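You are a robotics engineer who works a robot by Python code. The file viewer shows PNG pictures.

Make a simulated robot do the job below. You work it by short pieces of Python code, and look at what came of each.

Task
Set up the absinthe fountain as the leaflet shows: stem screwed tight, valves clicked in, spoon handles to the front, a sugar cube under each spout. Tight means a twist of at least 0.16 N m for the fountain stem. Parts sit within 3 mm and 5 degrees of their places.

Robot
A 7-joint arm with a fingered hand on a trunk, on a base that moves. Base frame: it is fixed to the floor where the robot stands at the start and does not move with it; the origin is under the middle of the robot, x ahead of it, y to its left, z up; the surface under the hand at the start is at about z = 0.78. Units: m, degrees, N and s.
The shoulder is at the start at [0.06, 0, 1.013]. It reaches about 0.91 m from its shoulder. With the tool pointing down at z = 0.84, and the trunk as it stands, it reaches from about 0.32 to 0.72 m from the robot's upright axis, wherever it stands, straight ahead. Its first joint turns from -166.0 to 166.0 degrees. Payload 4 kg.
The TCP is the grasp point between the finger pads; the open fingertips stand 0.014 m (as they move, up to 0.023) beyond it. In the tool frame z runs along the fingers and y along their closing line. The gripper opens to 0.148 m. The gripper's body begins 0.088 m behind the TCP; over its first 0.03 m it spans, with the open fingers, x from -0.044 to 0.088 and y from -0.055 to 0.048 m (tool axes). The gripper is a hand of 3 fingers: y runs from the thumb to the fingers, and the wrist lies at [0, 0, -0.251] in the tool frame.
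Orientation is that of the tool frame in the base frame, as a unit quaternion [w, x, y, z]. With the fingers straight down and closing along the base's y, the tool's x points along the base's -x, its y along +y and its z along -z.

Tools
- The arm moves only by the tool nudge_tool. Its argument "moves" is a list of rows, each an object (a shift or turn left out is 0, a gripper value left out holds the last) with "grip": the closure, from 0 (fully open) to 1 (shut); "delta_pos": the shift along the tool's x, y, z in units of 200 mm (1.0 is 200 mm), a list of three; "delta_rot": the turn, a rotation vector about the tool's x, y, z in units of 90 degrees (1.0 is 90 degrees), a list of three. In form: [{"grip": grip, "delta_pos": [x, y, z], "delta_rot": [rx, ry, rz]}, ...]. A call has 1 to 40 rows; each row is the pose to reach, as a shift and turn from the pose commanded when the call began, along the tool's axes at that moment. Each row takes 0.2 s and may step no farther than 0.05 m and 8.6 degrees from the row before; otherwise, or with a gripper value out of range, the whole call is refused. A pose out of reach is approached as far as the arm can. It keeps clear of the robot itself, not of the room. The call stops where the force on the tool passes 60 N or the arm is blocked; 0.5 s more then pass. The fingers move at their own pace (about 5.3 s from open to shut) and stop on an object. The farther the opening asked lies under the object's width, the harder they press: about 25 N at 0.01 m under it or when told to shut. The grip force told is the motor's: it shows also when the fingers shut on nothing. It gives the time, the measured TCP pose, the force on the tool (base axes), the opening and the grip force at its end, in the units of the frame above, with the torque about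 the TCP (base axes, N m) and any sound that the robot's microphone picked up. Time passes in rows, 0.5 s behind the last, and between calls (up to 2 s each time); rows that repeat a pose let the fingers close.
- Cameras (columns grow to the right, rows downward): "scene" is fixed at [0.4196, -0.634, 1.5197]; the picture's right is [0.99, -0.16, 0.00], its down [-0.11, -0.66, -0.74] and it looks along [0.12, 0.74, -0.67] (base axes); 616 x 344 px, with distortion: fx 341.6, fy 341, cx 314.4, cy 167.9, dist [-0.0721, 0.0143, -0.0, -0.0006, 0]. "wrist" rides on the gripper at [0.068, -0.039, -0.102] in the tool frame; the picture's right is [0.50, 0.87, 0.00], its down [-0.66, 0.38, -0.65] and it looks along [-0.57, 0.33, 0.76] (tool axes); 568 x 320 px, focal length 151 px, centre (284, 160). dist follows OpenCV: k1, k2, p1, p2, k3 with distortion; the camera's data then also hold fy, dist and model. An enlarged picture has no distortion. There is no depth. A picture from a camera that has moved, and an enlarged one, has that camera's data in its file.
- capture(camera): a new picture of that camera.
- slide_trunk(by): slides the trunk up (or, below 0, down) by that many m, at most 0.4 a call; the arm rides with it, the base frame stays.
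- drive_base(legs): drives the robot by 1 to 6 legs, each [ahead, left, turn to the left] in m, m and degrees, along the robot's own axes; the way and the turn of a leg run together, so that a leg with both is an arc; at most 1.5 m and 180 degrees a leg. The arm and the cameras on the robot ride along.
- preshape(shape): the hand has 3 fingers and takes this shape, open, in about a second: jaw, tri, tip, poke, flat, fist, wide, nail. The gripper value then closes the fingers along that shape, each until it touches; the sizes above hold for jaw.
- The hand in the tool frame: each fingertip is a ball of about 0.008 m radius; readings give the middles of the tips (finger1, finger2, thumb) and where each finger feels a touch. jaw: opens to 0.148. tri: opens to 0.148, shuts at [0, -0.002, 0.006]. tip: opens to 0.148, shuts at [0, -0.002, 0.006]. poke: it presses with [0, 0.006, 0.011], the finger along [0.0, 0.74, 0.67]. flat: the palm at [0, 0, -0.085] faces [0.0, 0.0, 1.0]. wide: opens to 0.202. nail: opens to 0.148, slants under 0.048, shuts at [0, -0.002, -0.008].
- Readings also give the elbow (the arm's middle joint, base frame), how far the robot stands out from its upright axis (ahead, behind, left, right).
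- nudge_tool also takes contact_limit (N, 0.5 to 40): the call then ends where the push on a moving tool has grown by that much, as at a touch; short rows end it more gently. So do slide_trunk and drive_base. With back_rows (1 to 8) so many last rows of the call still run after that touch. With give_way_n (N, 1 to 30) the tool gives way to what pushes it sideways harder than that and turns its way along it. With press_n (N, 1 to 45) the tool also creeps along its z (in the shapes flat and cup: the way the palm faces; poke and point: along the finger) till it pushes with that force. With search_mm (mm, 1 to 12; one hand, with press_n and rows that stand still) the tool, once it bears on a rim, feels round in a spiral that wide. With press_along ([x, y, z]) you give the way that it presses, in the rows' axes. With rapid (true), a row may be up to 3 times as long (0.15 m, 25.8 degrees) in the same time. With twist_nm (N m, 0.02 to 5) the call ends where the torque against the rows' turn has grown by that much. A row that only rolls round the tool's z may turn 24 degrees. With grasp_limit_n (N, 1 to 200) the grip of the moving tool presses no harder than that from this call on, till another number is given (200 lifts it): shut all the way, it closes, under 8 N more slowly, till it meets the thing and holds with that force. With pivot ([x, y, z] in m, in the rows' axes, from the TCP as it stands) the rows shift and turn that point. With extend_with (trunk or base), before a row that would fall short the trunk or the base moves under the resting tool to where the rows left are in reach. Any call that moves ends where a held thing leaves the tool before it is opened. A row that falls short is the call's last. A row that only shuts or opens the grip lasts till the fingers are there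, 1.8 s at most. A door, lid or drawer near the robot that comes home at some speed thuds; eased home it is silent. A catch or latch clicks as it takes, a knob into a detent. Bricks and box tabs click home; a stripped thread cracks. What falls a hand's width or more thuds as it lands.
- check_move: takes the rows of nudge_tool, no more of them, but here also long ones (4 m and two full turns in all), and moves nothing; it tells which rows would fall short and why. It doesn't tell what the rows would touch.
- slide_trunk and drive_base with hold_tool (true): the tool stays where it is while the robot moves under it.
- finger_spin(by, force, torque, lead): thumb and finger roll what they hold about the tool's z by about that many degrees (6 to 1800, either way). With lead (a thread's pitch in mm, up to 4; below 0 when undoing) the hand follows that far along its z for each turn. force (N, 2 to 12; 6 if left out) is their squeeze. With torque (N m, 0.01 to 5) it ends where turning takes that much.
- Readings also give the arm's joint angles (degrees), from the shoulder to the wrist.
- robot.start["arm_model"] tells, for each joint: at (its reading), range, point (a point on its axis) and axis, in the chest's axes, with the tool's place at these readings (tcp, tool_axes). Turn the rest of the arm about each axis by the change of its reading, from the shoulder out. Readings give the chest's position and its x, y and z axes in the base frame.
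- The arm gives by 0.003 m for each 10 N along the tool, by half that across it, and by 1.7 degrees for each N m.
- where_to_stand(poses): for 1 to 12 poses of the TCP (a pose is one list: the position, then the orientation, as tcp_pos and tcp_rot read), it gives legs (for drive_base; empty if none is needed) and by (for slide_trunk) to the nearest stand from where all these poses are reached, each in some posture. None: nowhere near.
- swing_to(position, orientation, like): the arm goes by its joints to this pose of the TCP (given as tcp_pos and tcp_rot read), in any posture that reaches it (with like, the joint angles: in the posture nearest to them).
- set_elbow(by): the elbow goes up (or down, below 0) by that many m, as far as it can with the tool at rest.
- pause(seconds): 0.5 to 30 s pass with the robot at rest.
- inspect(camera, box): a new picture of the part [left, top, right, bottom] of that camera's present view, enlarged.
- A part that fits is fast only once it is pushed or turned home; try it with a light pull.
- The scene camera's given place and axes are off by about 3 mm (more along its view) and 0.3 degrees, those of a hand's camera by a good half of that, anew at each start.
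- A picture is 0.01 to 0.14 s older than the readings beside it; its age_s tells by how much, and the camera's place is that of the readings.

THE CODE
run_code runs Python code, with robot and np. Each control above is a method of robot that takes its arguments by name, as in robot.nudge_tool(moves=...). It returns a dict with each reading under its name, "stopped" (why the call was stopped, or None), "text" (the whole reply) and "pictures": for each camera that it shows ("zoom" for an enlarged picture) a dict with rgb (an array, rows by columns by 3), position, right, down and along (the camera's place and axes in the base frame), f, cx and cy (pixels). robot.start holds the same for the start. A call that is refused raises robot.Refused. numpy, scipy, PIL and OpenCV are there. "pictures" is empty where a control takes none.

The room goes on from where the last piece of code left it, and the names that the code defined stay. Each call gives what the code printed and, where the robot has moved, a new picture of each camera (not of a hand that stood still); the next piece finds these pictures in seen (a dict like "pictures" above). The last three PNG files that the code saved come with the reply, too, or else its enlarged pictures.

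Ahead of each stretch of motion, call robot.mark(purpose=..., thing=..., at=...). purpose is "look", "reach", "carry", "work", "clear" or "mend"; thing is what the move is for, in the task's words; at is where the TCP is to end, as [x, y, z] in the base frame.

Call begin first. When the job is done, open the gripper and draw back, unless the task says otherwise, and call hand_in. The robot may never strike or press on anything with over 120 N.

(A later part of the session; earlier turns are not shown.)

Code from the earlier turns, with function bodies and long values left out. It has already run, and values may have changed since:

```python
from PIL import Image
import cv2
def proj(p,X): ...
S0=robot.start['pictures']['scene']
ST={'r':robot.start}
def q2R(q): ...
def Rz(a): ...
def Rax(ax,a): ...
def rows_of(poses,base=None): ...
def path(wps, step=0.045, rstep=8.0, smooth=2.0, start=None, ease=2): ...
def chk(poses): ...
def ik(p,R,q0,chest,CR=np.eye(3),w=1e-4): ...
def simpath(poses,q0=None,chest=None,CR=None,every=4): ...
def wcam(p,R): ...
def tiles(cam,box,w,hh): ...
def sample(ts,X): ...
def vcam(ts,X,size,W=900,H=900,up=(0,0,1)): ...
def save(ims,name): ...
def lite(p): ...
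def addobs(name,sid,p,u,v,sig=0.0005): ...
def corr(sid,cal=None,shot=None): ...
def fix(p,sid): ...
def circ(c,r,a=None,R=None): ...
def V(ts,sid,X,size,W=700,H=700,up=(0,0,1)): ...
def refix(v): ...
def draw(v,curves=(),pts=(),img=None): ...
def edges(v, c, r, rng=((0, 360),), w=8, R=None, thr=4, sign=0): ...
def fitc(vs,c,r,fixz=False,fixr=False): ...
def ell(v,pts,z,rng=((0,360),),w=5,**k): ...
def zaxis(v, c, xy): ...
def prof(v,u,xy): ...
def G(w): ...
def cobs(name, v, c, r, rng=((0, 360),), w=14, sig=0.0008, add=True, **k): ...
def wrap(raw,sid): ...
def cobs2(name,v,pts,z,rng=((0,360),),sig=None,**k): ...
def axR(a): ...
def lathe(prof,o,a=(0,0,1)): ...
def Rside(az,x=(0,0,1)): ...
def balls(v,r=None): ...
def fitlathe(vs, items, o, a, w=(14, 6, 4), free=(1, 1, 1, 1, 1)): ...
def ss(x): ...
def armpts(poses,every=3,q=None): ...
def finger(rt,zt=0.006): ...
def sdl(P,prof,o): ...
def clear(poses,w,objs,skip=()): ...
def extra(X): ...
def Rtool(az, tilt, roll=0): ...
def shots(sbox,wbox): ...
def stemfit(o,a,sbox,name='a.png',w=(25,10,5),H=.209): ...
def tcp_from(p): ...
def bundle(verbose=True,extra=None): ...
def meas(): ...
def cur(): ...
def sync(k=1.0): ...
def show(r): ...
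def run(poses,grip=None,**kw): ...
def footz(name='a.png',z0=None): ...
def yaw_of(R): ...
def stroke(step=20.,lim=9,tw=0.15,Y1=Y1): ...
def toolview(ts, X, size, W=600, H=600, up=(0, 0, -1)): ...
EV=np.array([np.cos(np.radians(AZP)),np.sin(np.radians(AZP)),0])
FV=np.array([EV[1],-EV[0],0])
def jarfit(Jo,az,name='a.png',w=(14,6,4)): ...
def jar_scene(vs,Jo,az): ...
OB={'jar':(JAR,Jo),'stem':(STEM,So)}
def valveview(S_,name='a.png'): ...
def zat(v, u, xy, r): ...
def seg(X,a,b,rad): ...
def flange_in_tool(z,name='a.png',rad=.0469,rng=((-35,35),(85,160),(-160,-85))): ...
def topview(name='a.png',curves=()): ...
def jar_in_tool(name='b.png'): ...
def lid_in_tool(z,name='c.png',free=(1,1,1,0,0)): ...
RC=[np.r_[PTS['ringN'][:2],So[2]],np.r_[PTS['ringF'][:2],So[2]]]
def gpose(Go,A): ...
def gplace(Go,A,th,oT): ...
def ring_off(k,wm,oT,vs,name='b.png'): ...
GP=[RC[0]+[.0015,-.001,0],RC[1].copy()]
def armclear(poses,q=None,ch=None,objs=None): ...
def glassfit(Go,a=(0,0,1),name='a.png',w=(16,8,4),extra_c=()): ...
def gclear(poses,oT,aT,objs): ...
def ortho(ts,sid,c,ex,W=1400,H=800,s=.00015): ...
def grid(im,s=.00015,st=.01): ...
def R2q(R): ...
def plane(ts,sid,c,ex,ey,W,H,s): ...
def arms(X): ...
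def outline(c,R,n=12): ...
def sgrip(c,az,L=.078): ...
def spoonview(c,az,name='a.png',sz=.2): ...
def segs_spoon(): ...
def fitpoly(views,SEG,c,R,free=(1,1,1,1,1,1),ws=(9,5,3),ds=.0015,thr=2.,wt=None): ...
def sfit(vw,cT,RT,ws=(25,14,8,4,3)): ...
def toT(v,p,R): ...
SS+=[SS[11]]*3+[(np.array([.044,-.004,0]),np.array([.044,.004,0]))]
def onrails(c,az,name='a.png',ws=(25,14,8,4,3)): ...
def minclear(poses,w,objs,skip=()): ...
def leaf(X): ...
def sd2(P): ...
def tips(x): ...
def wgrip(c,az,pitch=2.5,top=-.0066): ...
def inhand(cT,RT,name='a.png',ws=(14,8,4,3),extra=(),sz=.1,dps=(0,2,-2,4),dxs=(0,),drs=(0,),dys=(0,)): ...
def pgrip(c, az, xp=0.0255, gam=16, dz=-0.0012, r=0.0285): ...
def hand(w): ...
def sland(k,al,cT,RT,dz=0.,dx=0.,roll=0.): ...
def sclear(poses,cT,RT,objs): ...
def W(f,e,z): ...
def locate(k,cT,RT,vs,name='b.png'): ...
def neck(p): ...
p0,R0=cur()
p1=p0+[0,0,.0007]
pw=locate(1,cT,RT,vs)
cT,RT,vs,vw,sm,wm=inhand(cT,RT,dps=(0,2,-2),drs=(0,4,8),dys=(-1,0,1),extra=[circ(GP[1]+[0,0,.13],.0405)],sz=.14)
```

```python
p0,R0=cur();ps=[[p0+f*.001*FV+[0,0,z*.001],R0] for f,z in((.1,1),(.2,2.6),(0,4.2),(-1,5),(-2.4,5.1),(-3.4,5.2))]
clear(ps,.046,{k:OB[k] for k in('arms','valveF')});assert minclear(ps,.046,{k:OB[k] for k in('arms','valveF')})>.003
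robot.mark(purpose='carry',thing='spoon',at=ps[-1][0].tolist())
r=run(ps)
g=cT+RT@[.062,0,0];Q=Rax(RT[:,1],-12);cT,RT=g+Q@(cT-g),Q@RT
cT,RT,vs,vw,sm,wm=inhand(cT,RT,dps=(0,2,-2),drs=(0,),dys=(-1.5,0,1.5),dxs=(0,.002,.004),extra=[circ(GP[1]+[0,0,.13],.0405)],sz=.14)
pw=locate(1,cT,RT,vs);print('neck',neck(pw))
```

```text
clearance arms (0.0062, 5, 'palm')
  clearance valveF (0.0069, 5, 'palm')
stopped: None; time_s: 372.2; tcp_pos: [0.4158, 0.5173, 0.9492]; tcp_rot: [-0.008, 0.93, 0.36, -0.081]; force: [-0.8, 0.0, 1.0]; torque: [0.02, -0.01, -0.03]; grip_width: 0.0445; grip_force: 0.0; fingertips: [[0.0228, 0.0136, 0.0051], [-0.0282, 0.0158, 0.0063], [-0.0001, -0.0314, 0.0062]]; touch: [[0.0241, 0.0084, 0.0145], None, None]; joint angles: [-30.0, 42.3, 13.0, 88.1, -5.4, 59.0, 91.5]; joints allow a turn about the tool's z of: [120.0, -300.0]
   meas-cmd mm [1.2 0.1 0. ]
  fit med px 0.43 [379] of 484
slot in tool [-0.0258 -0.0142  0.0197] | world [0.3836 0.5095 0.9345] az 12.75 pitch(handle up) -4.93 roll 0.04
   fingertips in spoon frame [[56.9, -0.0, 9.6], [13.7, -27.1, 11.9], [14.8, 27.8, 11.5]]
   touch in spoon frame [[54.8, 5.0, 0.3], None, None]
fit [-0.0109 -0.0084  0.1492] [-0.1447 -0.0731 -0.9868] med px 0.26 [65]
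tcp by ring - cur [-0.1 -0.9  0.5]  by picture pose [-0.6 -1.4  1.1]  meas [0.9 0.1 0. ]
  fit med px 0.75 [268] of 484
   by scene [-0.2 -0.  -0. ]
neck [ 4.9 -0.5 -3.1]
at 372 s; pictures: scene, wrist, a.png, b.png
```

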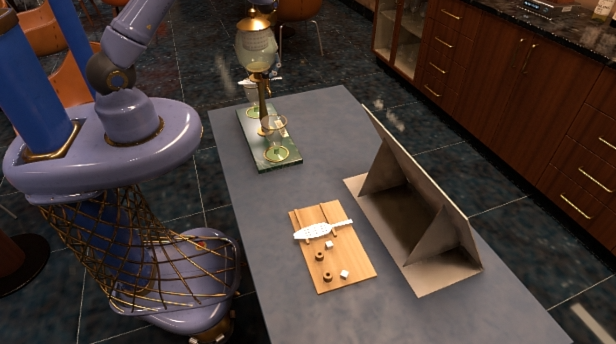

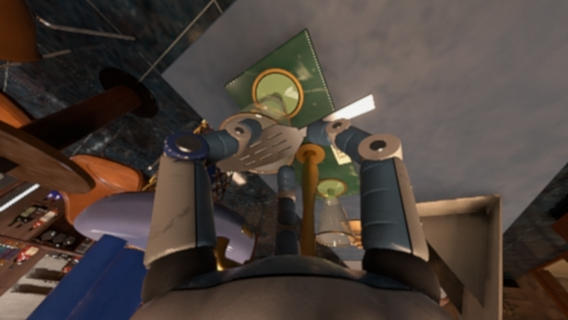

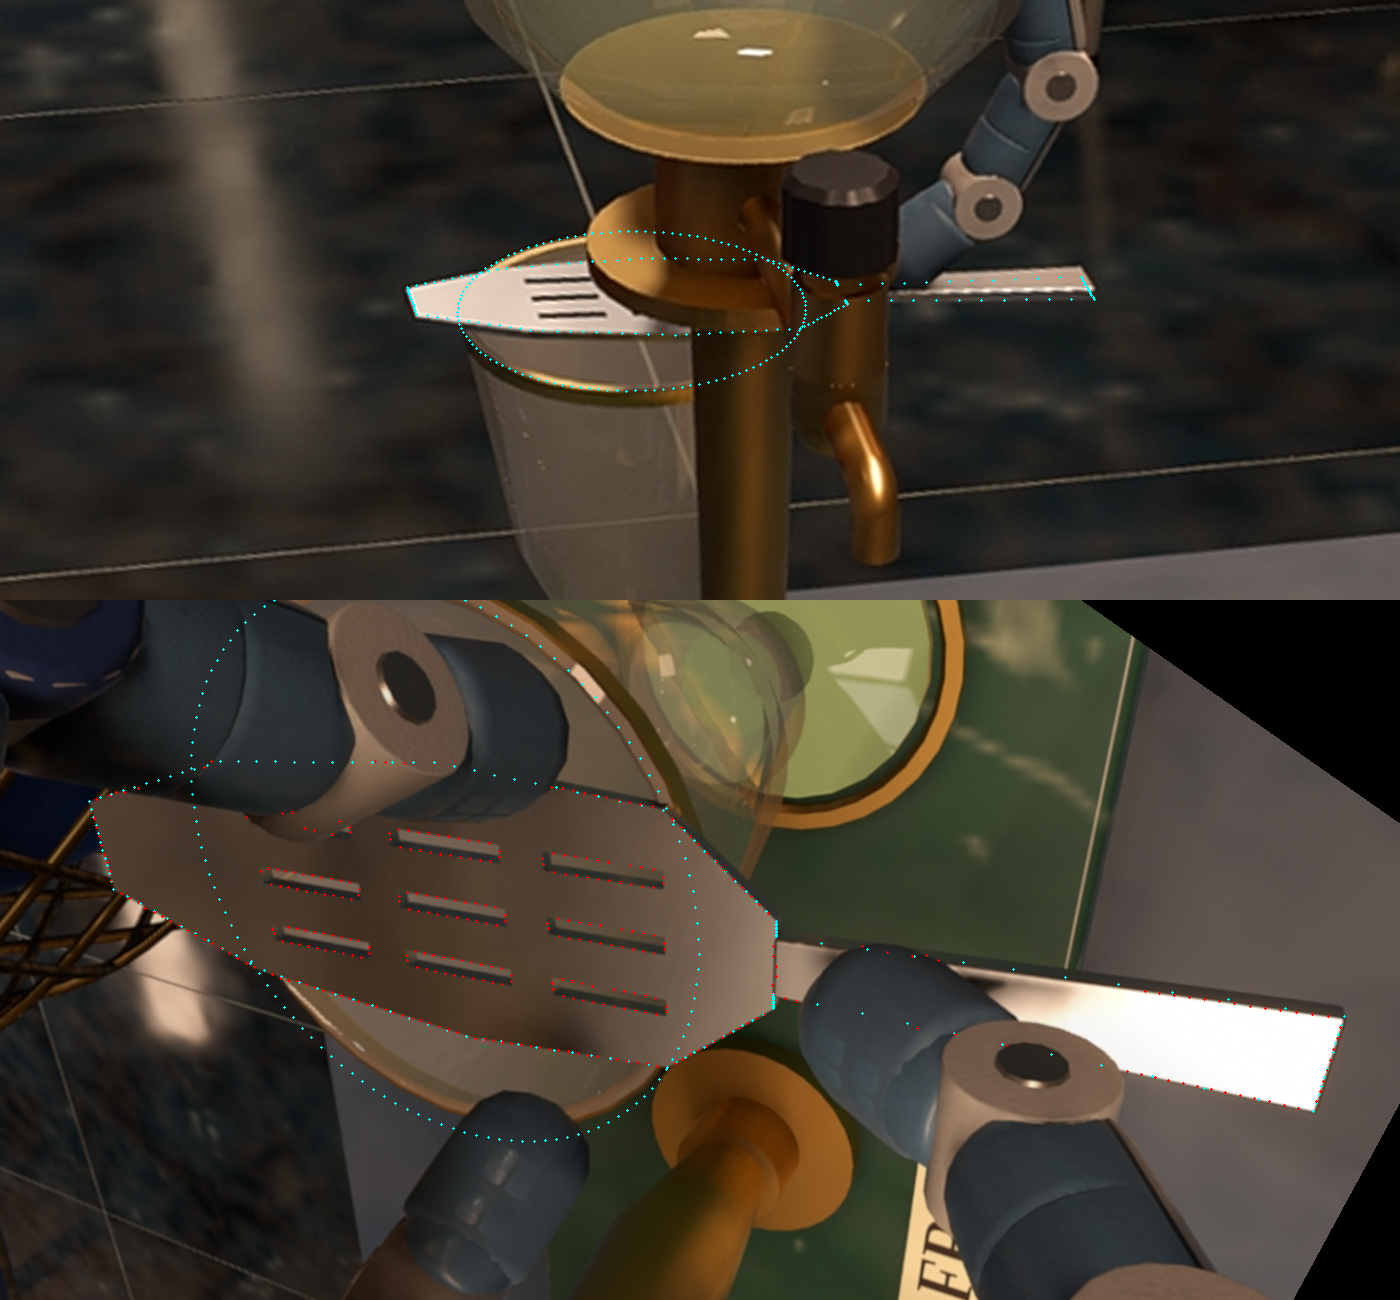

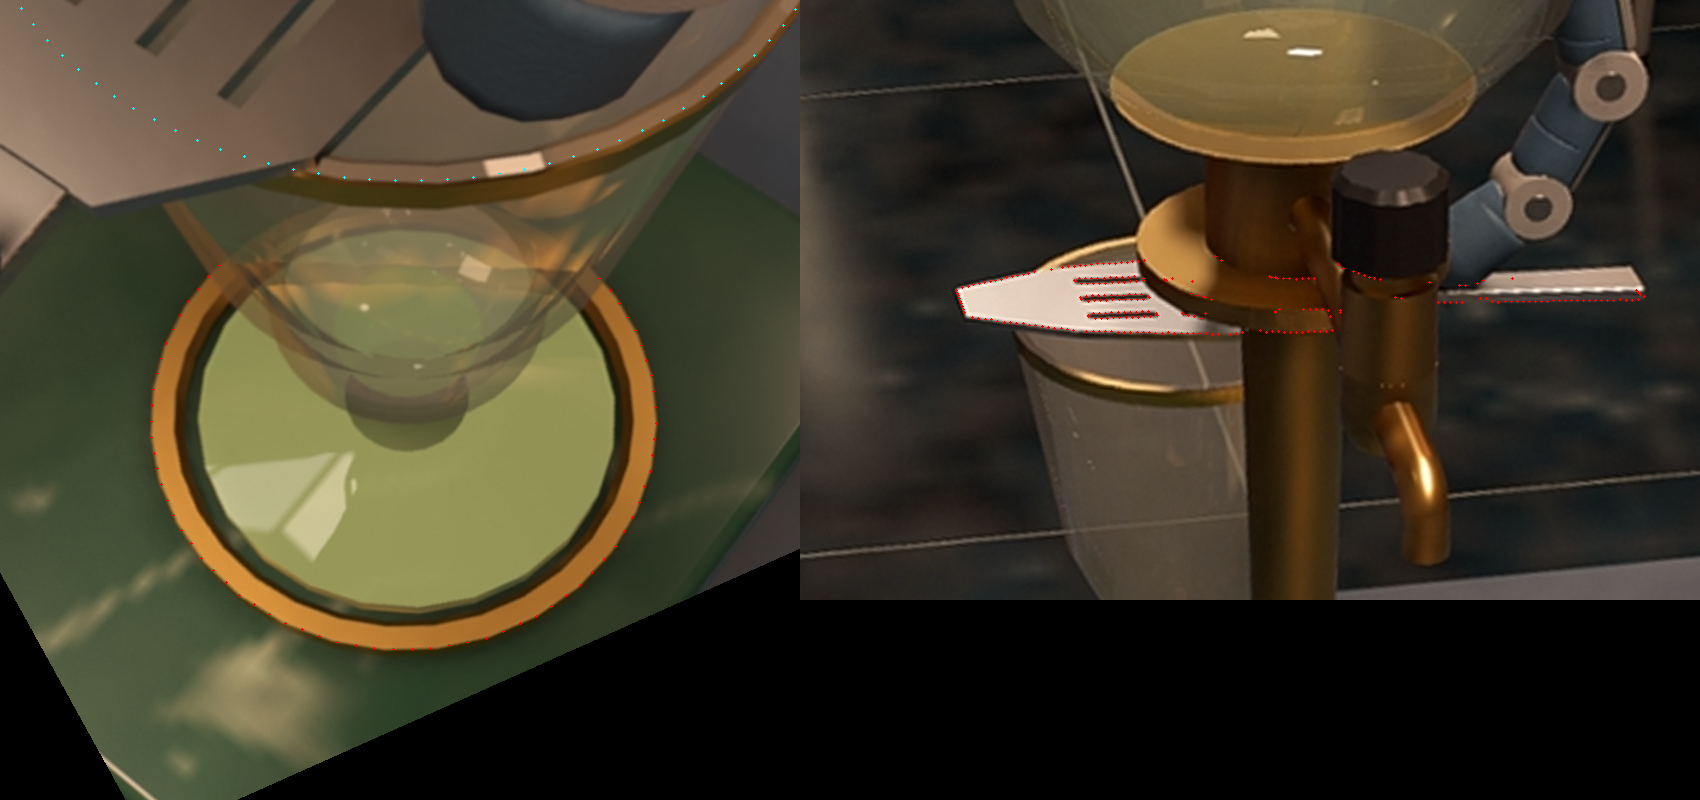

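```python
p0,R0=cur();ST['cmd']=(.5*(p0+pw),R0);p0,R0=cur();f1=np.array([.0262,.0151,.006])
end=pw+meas()[1]@(cT+RT@[.104,0,0]);print(end)
tgt=np.r_[(end+.0135*FV)[:2],.9315];g=tgt-R0@f1
ps=path([(p0+[0,0,.003],R0),(p0+[0,0,.008]+.006*FV,R0),(np.r_[g[:2],p0[2]+.009],R0),(g,R0)],step=.007,smooth=1,ease=2)
print([((P[0]+R0@f1-np.r_[end[:2],.933])@np.c_[FV,EV,[0,0,1]]*1000).round(0).tolist() for P in ps]);clear(ps,.046,OB)
robot.mark(purpose='work',thing='spoon',at=(g-.011*FV).tolist())
r=run(ps)
p0,R0=cur();Rm=meas()[1];c0=np.r_[(RC[1]+.0049*FV)[:2],.932]
cT,RT,vs,vw,sm,wm=inhand(Rm.T@(c0-p0),Rm.T@Rz(12.7),dps=(0,),drs=(0,),dys=(-1.5,0,1.5),dxs=(0,.002,-.002),extra=[circ(GP[1]+[0,0,.13],.0405)],sz=.14)
pw=locate(1,cT,RT,vs);print('neck',neck(pw))
```

```text
[0.4845 0.5315 0.9261]
[[-42.0, -0.0, 8.0], [-39.0, -0.0, 11.0], [-33.0, -0.0, 14.0], [-26.0, -0.0, 14.0], [-19.0, -0.0, 14.0], [-12.0, -0.0, 14.0], [-5.0, -0.0, 14.0], [2.0, -0.0, 14.0], [9.0, -0.0, 15.0], [13.0, -0.0, 12.0], [14.0, -0.0, 5.0], [14.0, -0.0, 1.0], [14.0, -0.0, -1.0]]
  clearance jar (0.0412, 0, 'palm')
  clearance stem (0.0498, 1, 'dist1')
  clearance valveF (0.006, 0, 'palm')
  clearance arms (0.0063, 0, 'palm')
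  clearance lid (0.0594, 0, 'wrist')
  clearance g2 (0.0084, 0, 'tip2')
stopped: None; time_s: 375.1; tcp_pos: [0.4685, 0.5295, 0.9433]; tcp_rot: [-0.009, 0.93, 0.36, -0.082]; force: [-0.1, -0.3, 0.5]; torque: [0.02, 0.02, 0.04]; grip_width: 0.0448; grip_force: 0.1; fingertips: [[0.027, 0.0166, 0.0062], [-0.0263, 0.0157, 0.006], [-0.0001, -0.0314, 0.0062]]; joint angles: [-29.6, 50.7, 11.7, 73.1, -5.9, 65.8, 88.5]; joints allow a turn about the tool's z of: [110.0, -290.0]
   meas-cmd mm [-1.   1.4  1. ]
  fit med px 0.59 [347] of 484
slot in tool [-0.074  -0.0418  0.0256] | world [0.3835 0.5088 0.9313] az 12.24 pitch(handle up) -0.58 roll -0.17
   fingertips in spoon frame [[118.1, 0.1, 0.5], [72.2, -25.8, 8.0], [71.2, 28.1, 7.7]]
fit [-0.0578 -0.0361  0.1513] [-0.1458 -0.0757 -0.9864] med px 0.27 [63]
tcp by ring - cur [-1.2 -1.3  0.2]  by picture pose [-0.3 -0.7 -0.1]  meas [-0.8  1.1  0.7]
  fit med px 0.6 [264] of 480
   by scene [-0.1  0.5  1. ]
neck [ 4.  -1.7 -3.6]
at 375 s; pictures: scene, wrist, a.png, b.png
```

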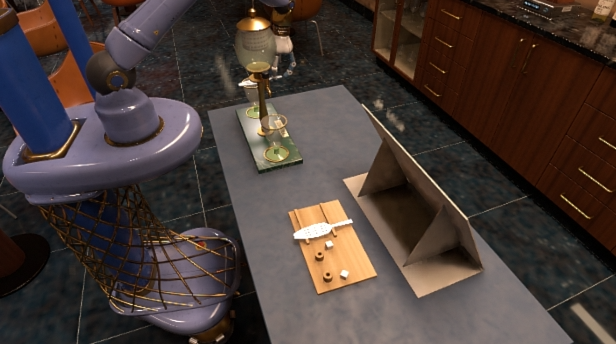

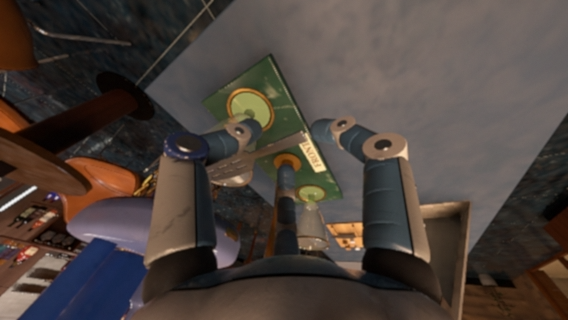

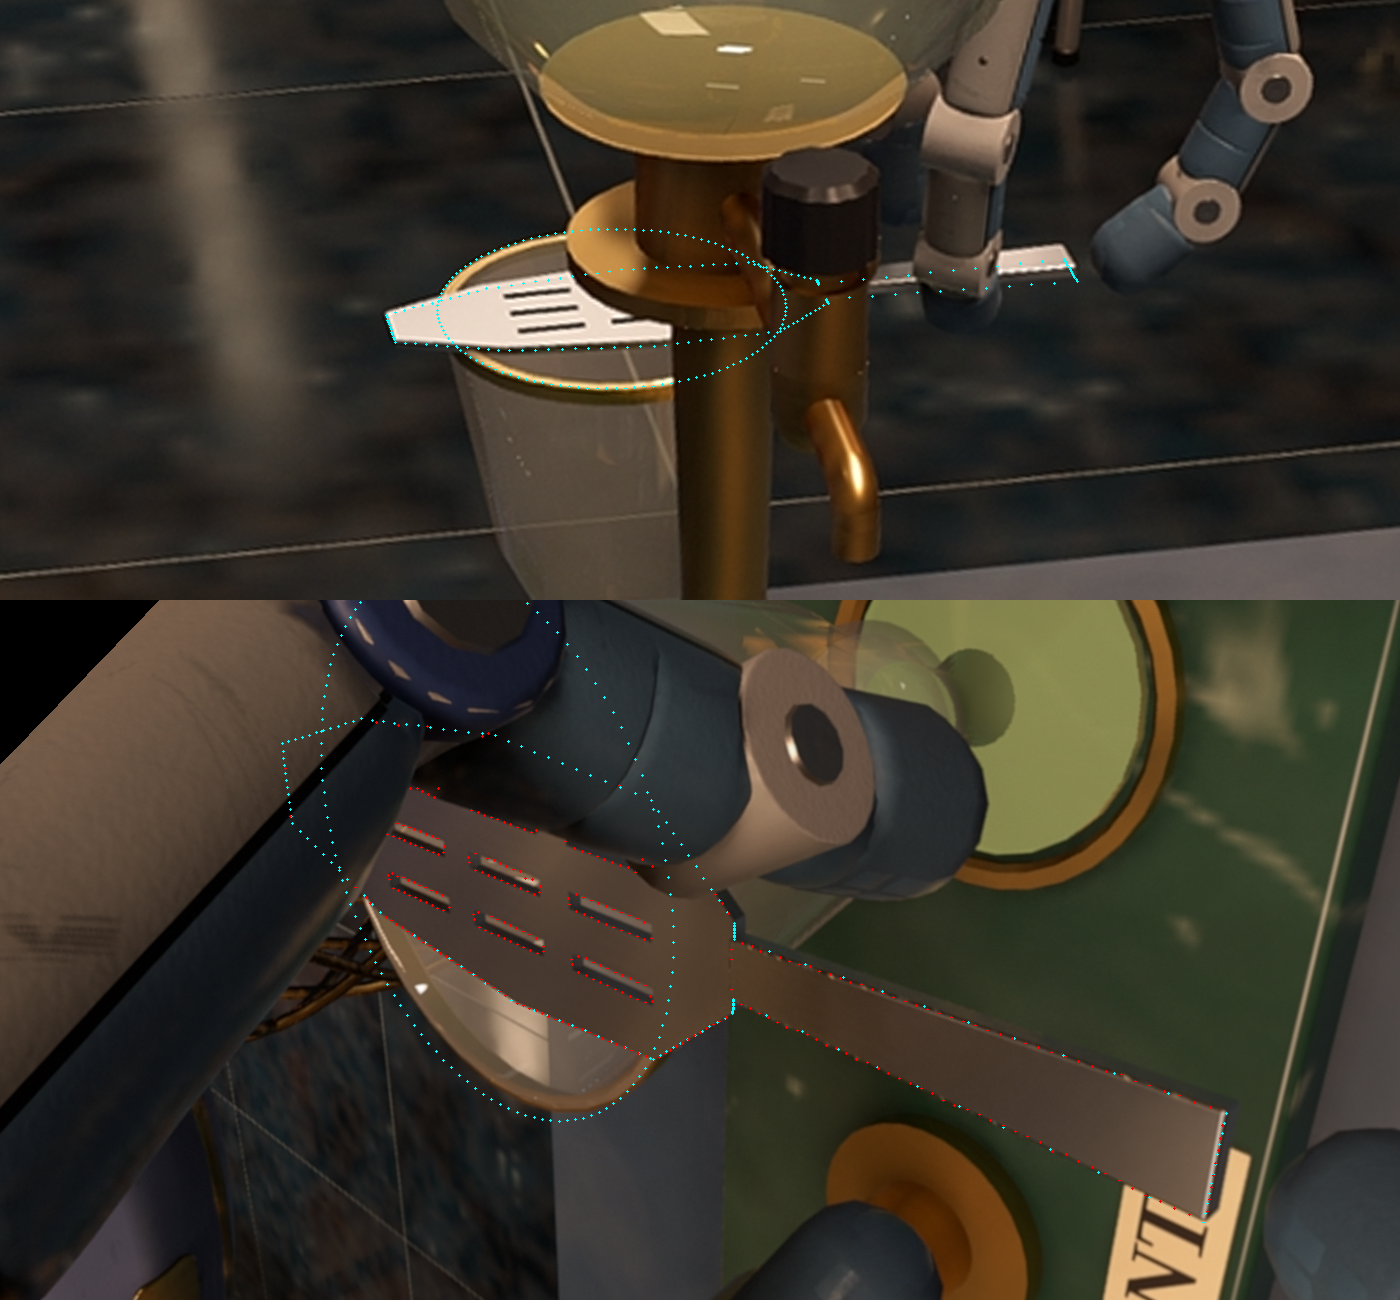

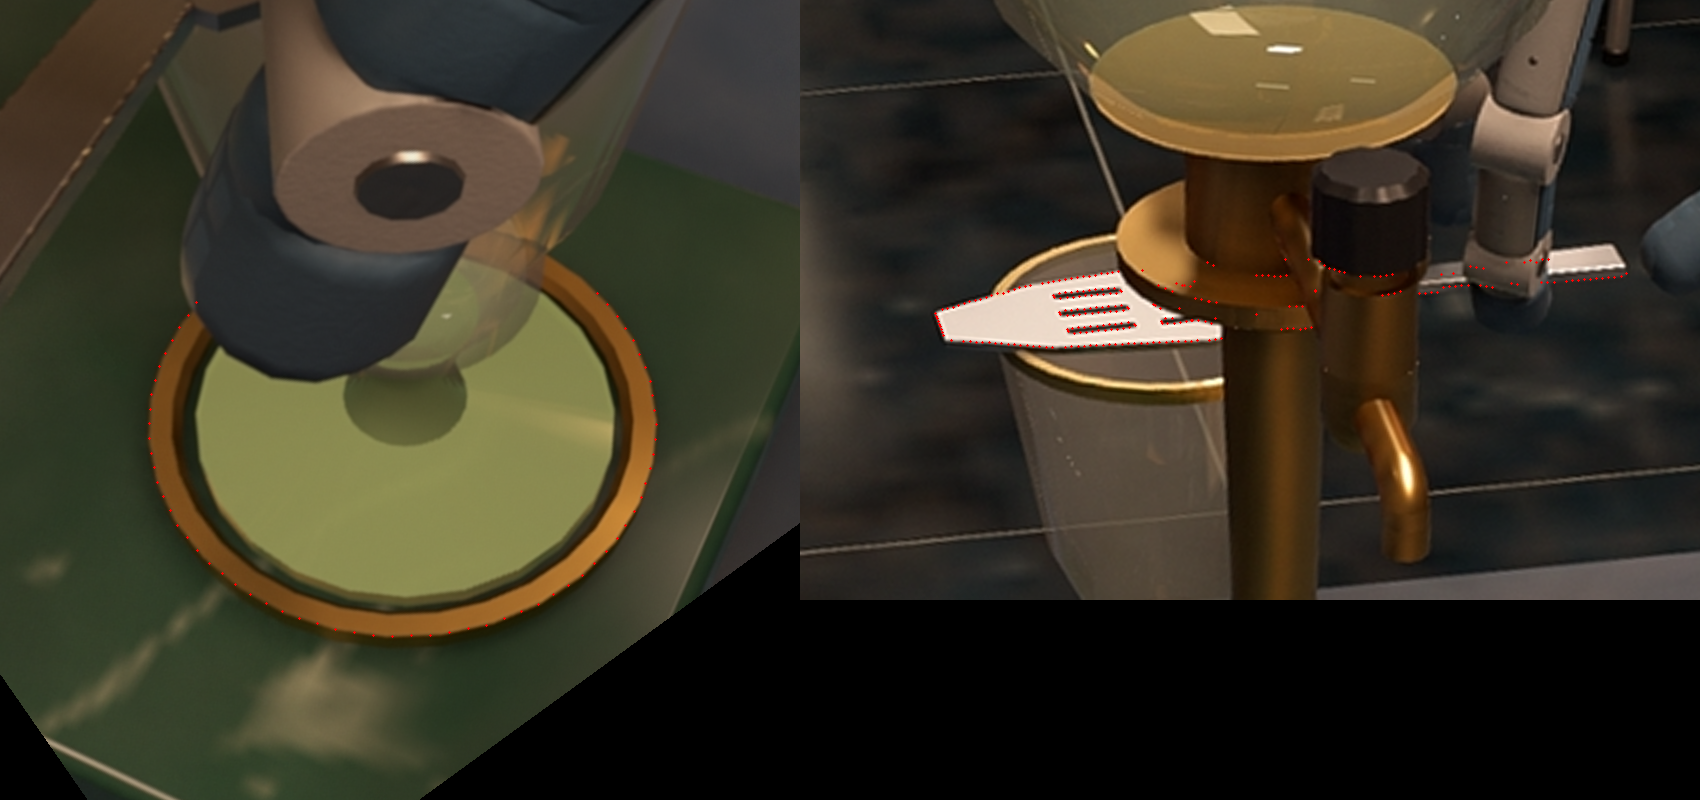

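```python
def onglass(k,c,az,name='a.png',zt=.9337):
    u=proj(S0,c+.02*FV)[0].astype(int);sm=tiles('scene',[u[0]-50,u[1]-28,u[0]+50,u[1]+28],100,56);vs=V(sm,'S',c+.02*FV,.085,1700,800)
    best=None
    for dy in(-1.5,0,1.5):
        cc,R,E=fitpoly([vs],SS,np.r_[c[:2],zt],Rz(az+dy),free=(1,1,0,0,0,1),ws=(16,10,6,4),thr=4)
        if best is None or len(E[0])>len(best[2][0]): best=(cc,R,E)
    cc,R,E=best;az=np.degrees(np.arctan2(R[1,0],R[0,0]));d=cc-RC[k];print('spoon - ring (F,E)',round(d@FV*1e3,1),round(d@EV*1e3,1),'az',round(az,2))
    save([draw(vs,[outline(cc,R),circ(np.r_[GP[k][:2],zt-.003],.041),circ(np.r_[GP[k][:2],zt-.003],.038)],E[0])],name);return cc,az,vs
c1,az1,vs1=onglass(1,c0,12.7)
```

```text
  fit med px 0.75 [263] of 484
  fit med px 0.74 [263] of 484
  fit med px 0.74 [263] of 484
spoon - ring (F,E) 5.2 -2.2 az 13.46
at 375 s; pictures: a.png
```

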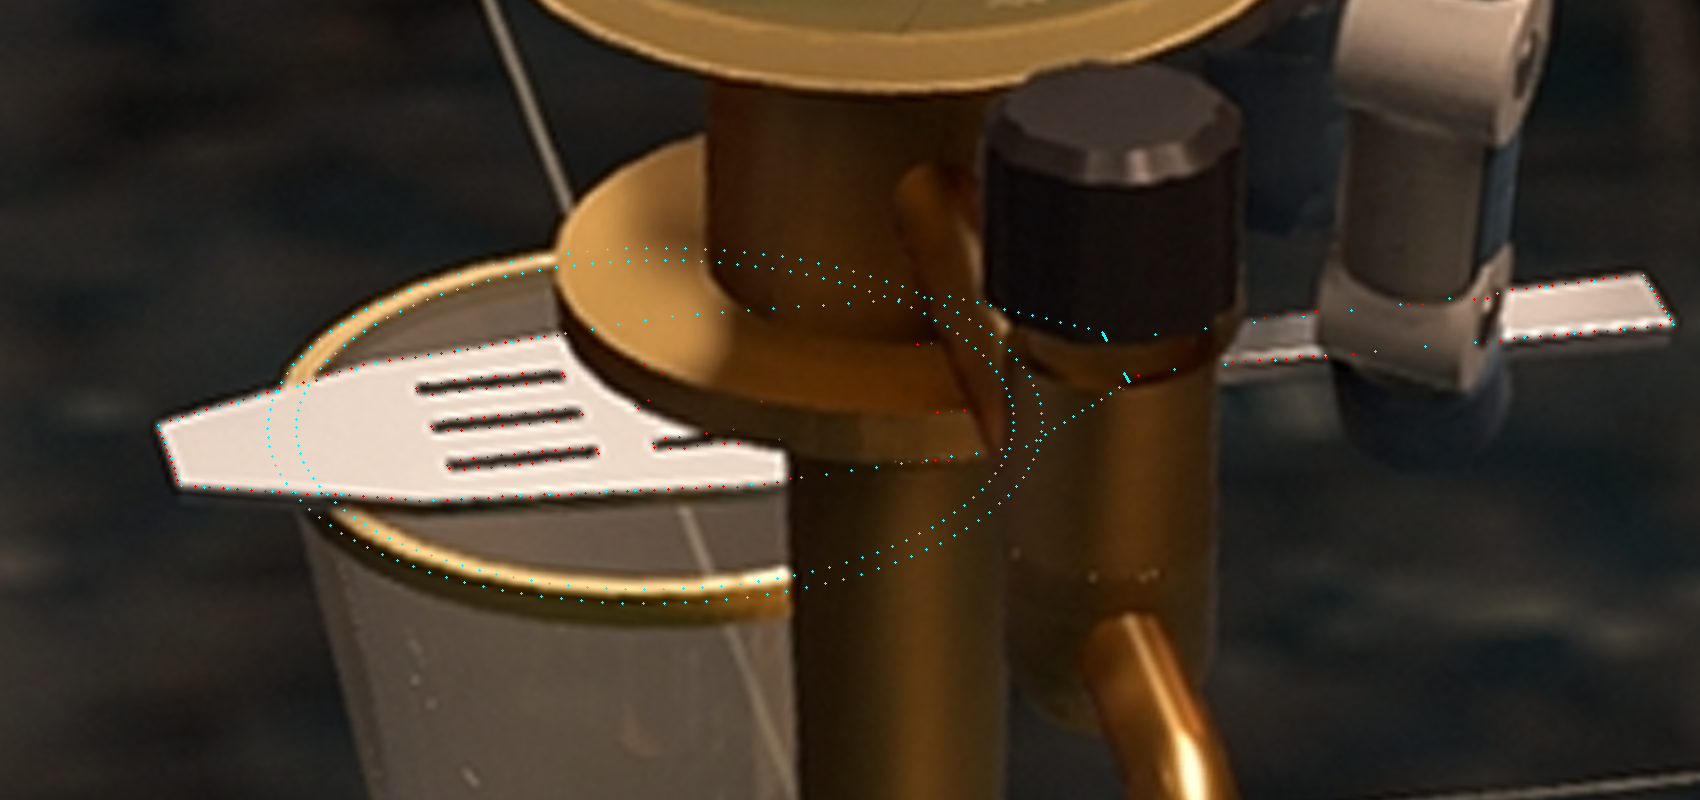

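```python
p0,R0=cur();ps=[[p0+f*.001*FV+e*.001*EV+[0,0,z*.001],R0] for f,e,z in((-1,0,-1),(-3,0,-1.8),(-5,0,-1.8),(-7,-.3,-1.8),(-8.8,-.6,-1.8),(-10,-.8,-1.8))]
r=run(ps)
c1,az1,vs1=onglass(1,c1-.004*FV,az1,'b.png',zt=.9327)
p0,R0=cur();Rm=meas()[1]
cT,RT,vs,vw,sm,wm=inhand(Rm.T@(c1-p0-[0,0,.001]),Rm.T@Rz(az1-1),dps=(0,),drs=(0,),dys=(-1,0,1),dxs=(0,.001,-.001),extra=[circ(GP[1]+[0,0,.129],.0403)],sz=.14)
pw=locate(1,None,None,None,'c.png');print('neck',neck(pw))
```

```text
stopped: None; time_s: 376.6; tcp_pos: [0.4602, 0.5257, 0.9412]; tcp_rot: [-0.009, 0.93, 0.36, -0.081]; force: [-0.7, -0.3, 0.7]; torque: [0.02, 0.01, -0.04]; grip_width: 0.0448; grip_force: 0.1; fingertips: [[0.027, 0.0166, 0.0062], [-0.0263, 0.0157, 0.006], [-0.0001, -0.0314, 0.0062]]; joint angles: [-29.6, 49.4, 11.7, 76.0, -5.8, 64.0, 88.8]; joints allow a turn about the tool's z of: [110.0, -290.0]
   meas-cmd mm [0.6 0.1 0.4]
  fit med px 0.8 [264] of 484
  fit med px 0.81 [264] of 484
  fit med px 0.77 [264] of 484
spoon - ring (F,E) 2.4 -1.0 az 13.41
  fit med px 0.57 [360] of 484
slot in tool [-0.0695 -0.04    0.0222] | world [0.3789 0.5078 0.932 ] az 11.97 pitch(handle up) -0.62 roll -0.04
   fingertips in spoon frame [[113.0, -0.0, -1.8], [67.1, -26.2, 5.6], [65.9, 27.7, 5.2]]
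fit [-0.0508 -0.033   0.1476] [-0.144  -0.075  -0.9867] med px 0.26 [64]
tcp by ring - cur [ 0.3 -1.2 -0.3]  by picture pose [-0.5 -0.7  0.6]  meas [0.4 0.  0.3]
neck [ 0.8 -2.2 -3.5]
at 377 s; pictures: scene, wrist, b.png, a.png, c.png
```

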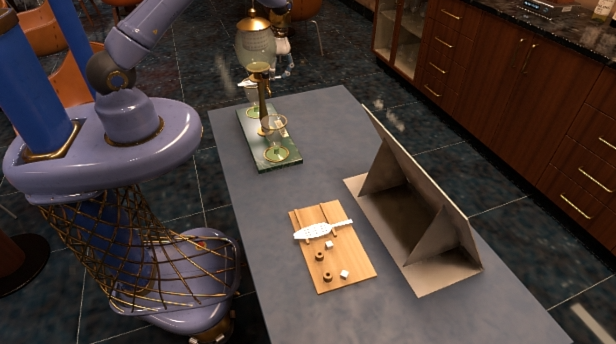

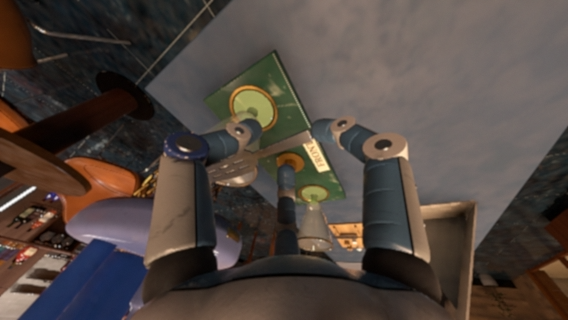

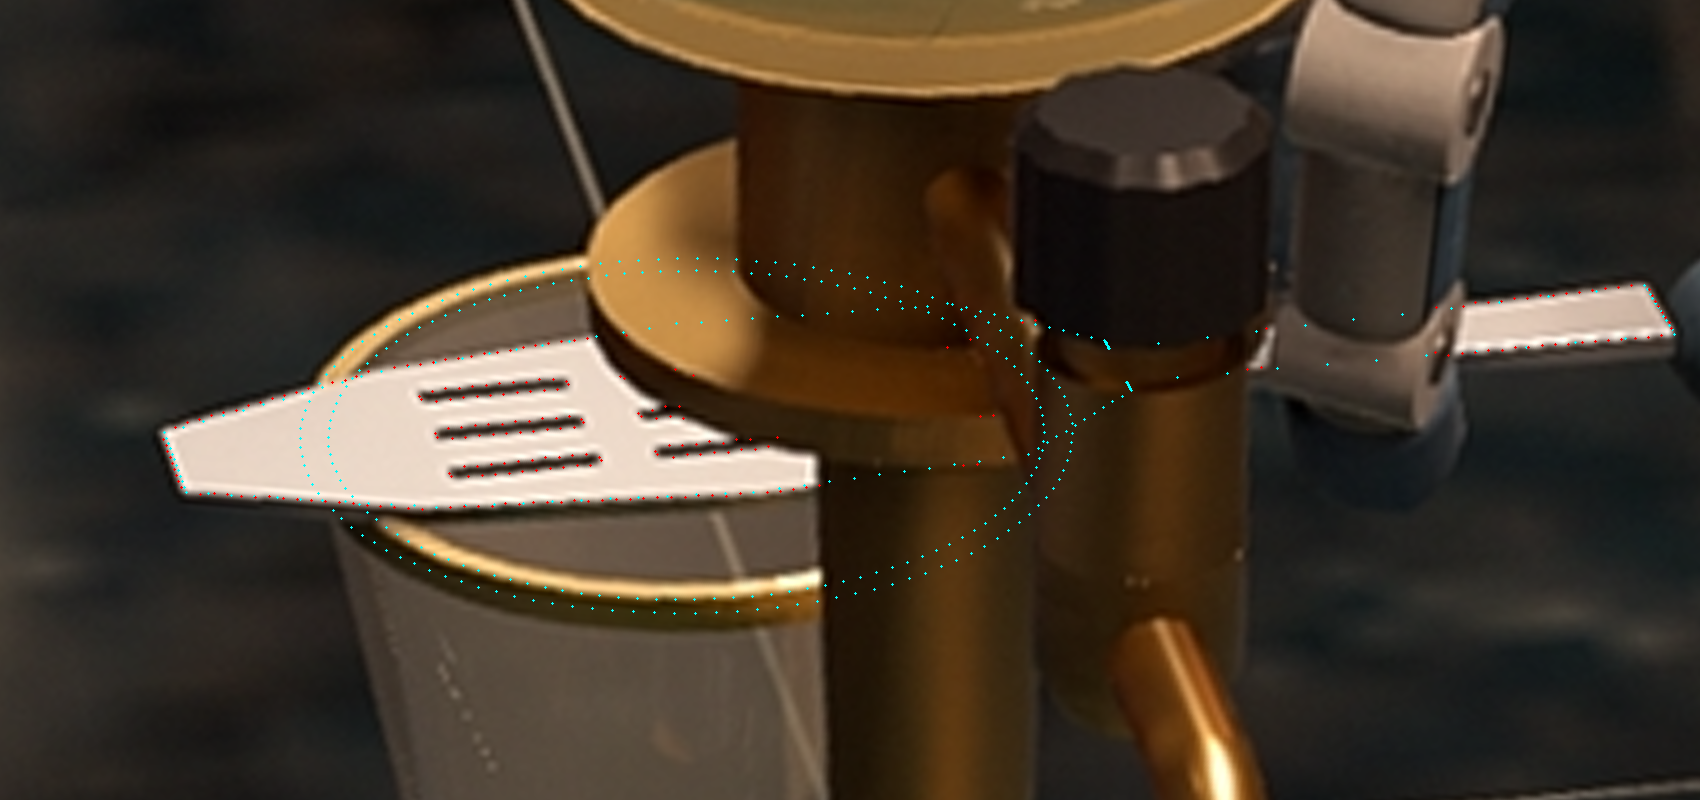

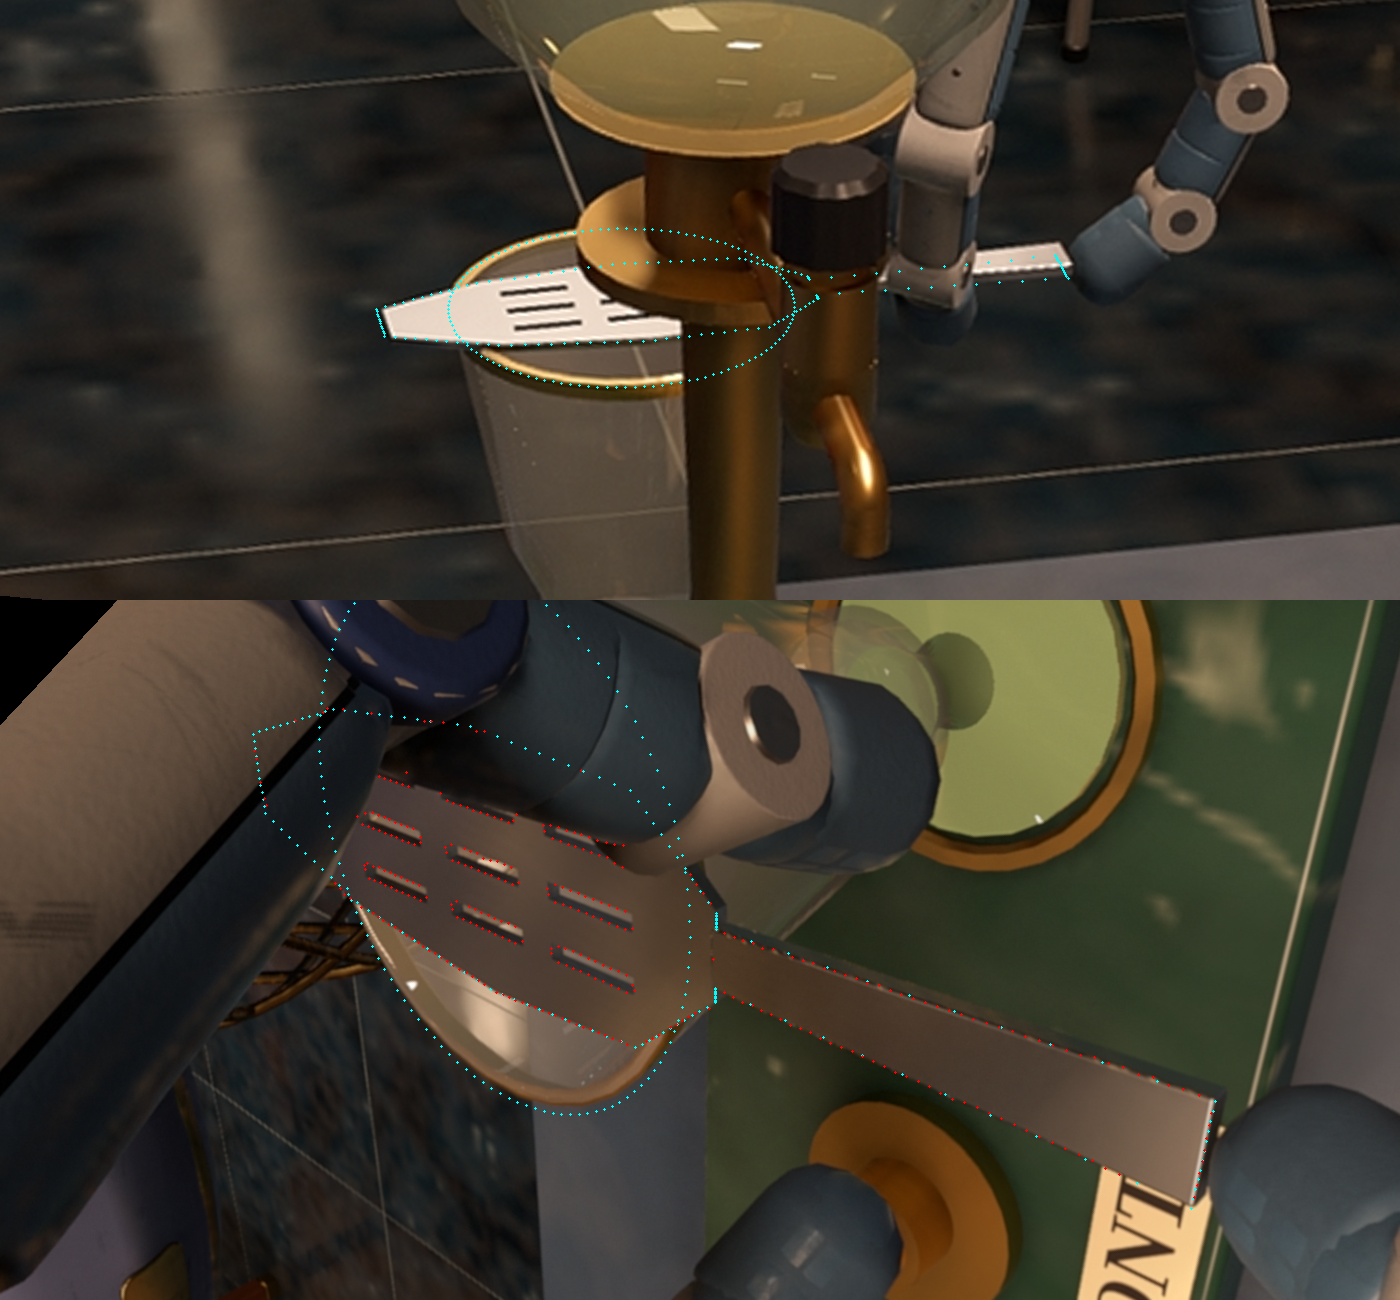

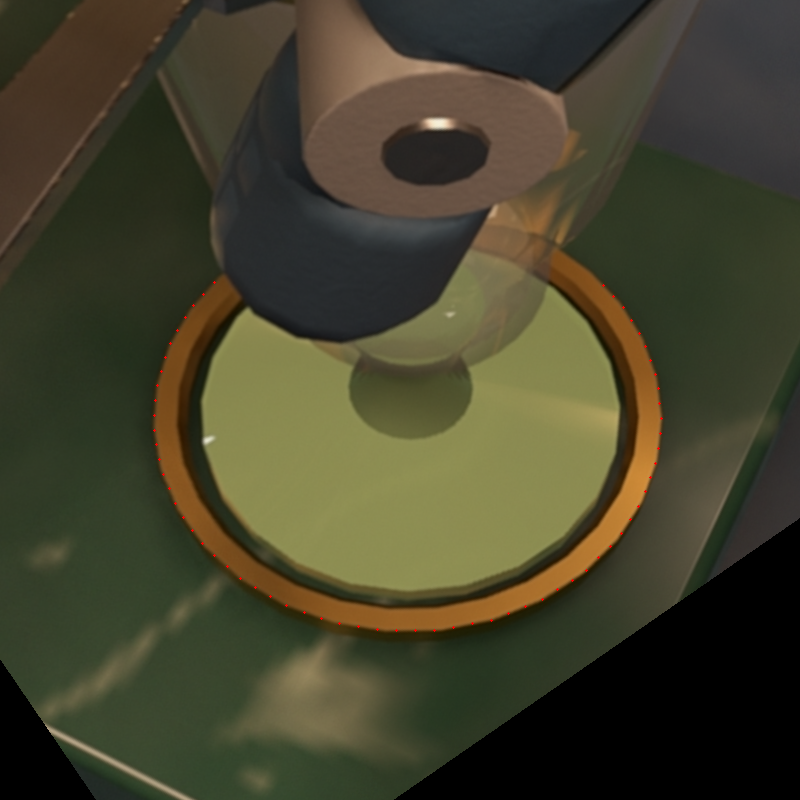

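```python
def rectv(v,c,R,z,W=900,H=900,s=.00011):
    uu,vv=np.meshgrid((np.arange(W)-W/2)*s,(H/2-np.arange(H))*s);X=c+np.stack([uu,vv,0*uu+z],-1).reshape(-1,3)@R.T
    U=proj(v,X).reshape(H,W,2).astype(np.float32);return cv2.remap(v['rgb'],U[...,0],U[...,1],cv2.INTER_CUBIC)
def rings(im,s=.00011,rs=(.038,.0403)):
    im=im.copy();H,W=im.shape[:2]
    for r_ in rs:
        for a in np.radians(np.arange(0,360,3)): cv2.circle(im,(int(round(W/2+r_/s*np.cos(a))),int(round(H/2+r_/s*np.sin(a)))),1,(0,255,255),-1)
    return im
vw2=toolview(wm,cT,.11,1300,1300,up=RT[:,1])
save([rings(rectv(vs1,c1,Rz(az1),-.003)),rings(rectv(vw2,cT,RT,-.003))],'a.png')
```

```text
at 377 s; pictures: a.png
```

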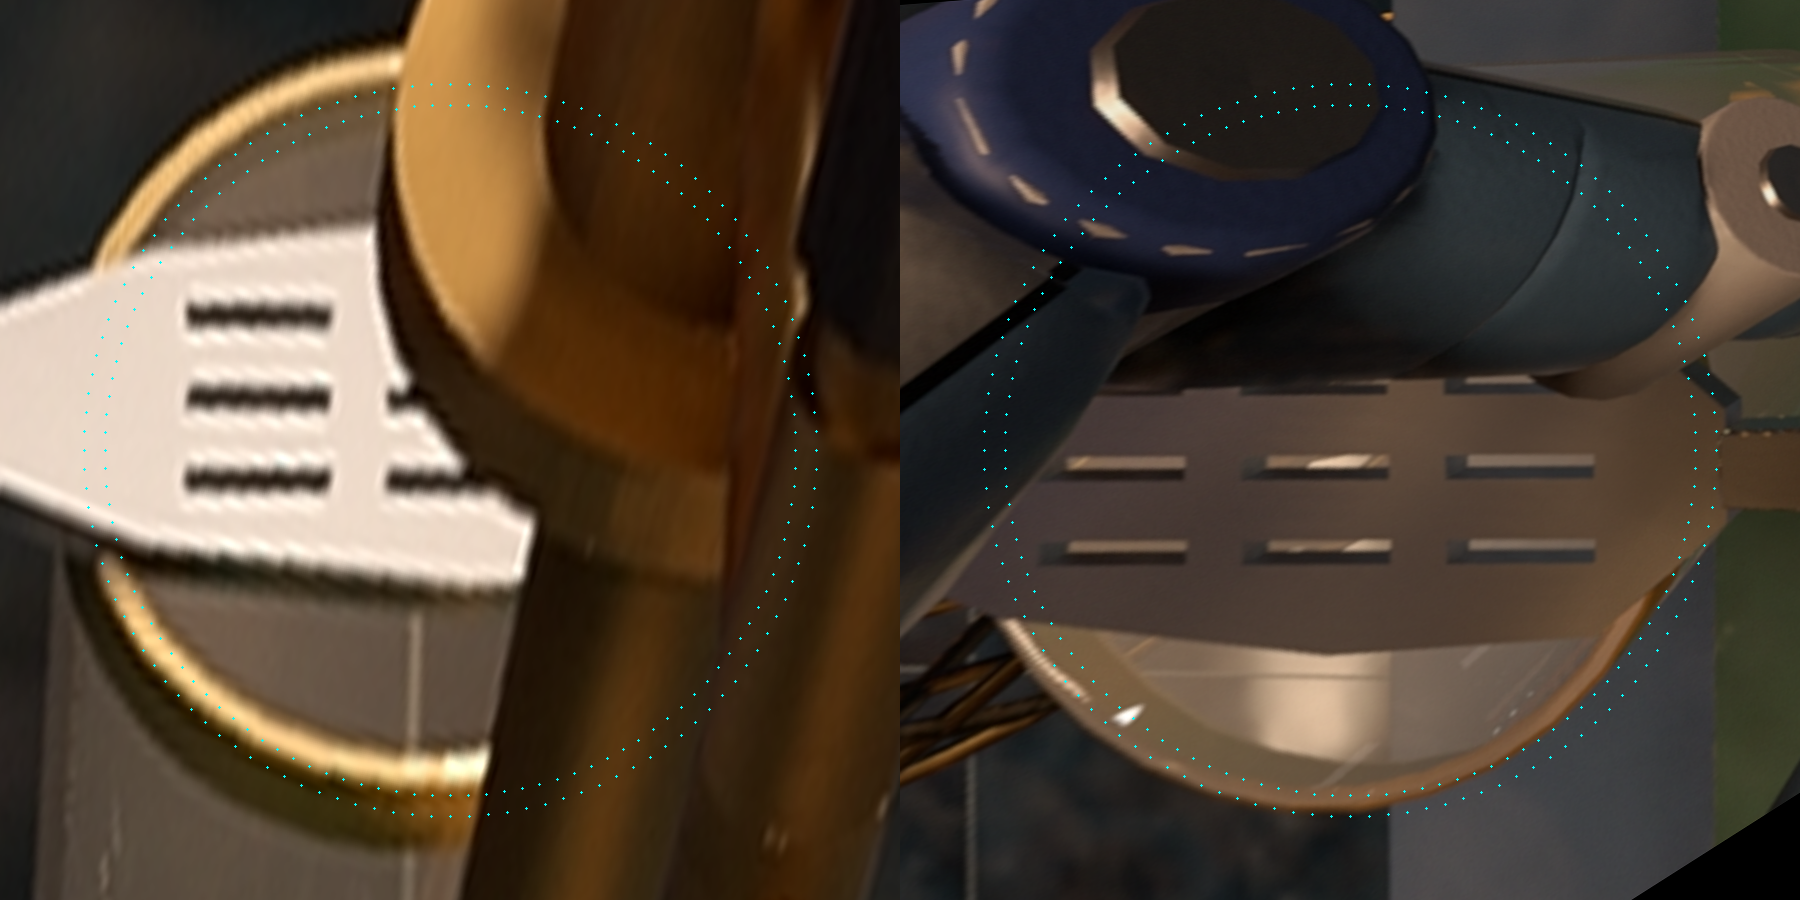

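```python
print(cur(), meas())
print(c1, az1)
print(GP, RC)
```

```text
(array([0.4598, 0.5257, 0.9409]), array([[ 0.7281,  0.6672, -0.1575],
       [ 0.67  , -0.7412, -0.0424],
       [-0.145 , -0.0746, -0.9866]])) (array([0.4602, 0.5257, 0.9412]), array([[ 0.728 ,  0.6674, -0.157 ],
       [ 0.6703, -0.7409, -0.0415],
       [-0.144 , -0.075 , -0.9867]]))
[0.3805 0.5082 0.9327] 13.40915890017982
[array([0.4338, 0.2432, 0.8017]), array([0.3775, 0.5084, 0.8017])] [array([0.4323, 0.2442, 0.8017]), array([0.378 , 0.5087, 0.8017])]
at 377 s; pictures: none, as the robot has not moved
```

```python
c1,az1,vs=onglass(1,c1,az1,zt=.9327)
print(ST['r']['fingertips'],ST['r'].get('touch'))
p0,R0=cur();print('ball1 world',p0+R0@np.array(ST['r']['fingertips'][0]))
r=robot.capture(camera='wrist');Image.fromarray(r['pictures']['wrist']['rgb']).resize((1136,640)).save('b.png')
r=robot.capture(camera='scene');Image.fromarray(r['pictures']['scene']['rgb']).resize((1232,688)).save('c.png')
```

```text
fit med px 0.98 [268] of 484
  fit med px 0.87 [268] of 484
  fit med px 0.87 [268] of 484
spoon - ring (F,E) 2.4 -1.0 az 13.41
[[0.027, 0.0166, 0.0062], [-0.0263, 0.0157, 0.006], [-0.0001, -0.0314, 0.0062]] None
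ball1 world [0.4895 0.5312 0.9296]
at 377 s; pictures: a.png, b.png, c.png
```

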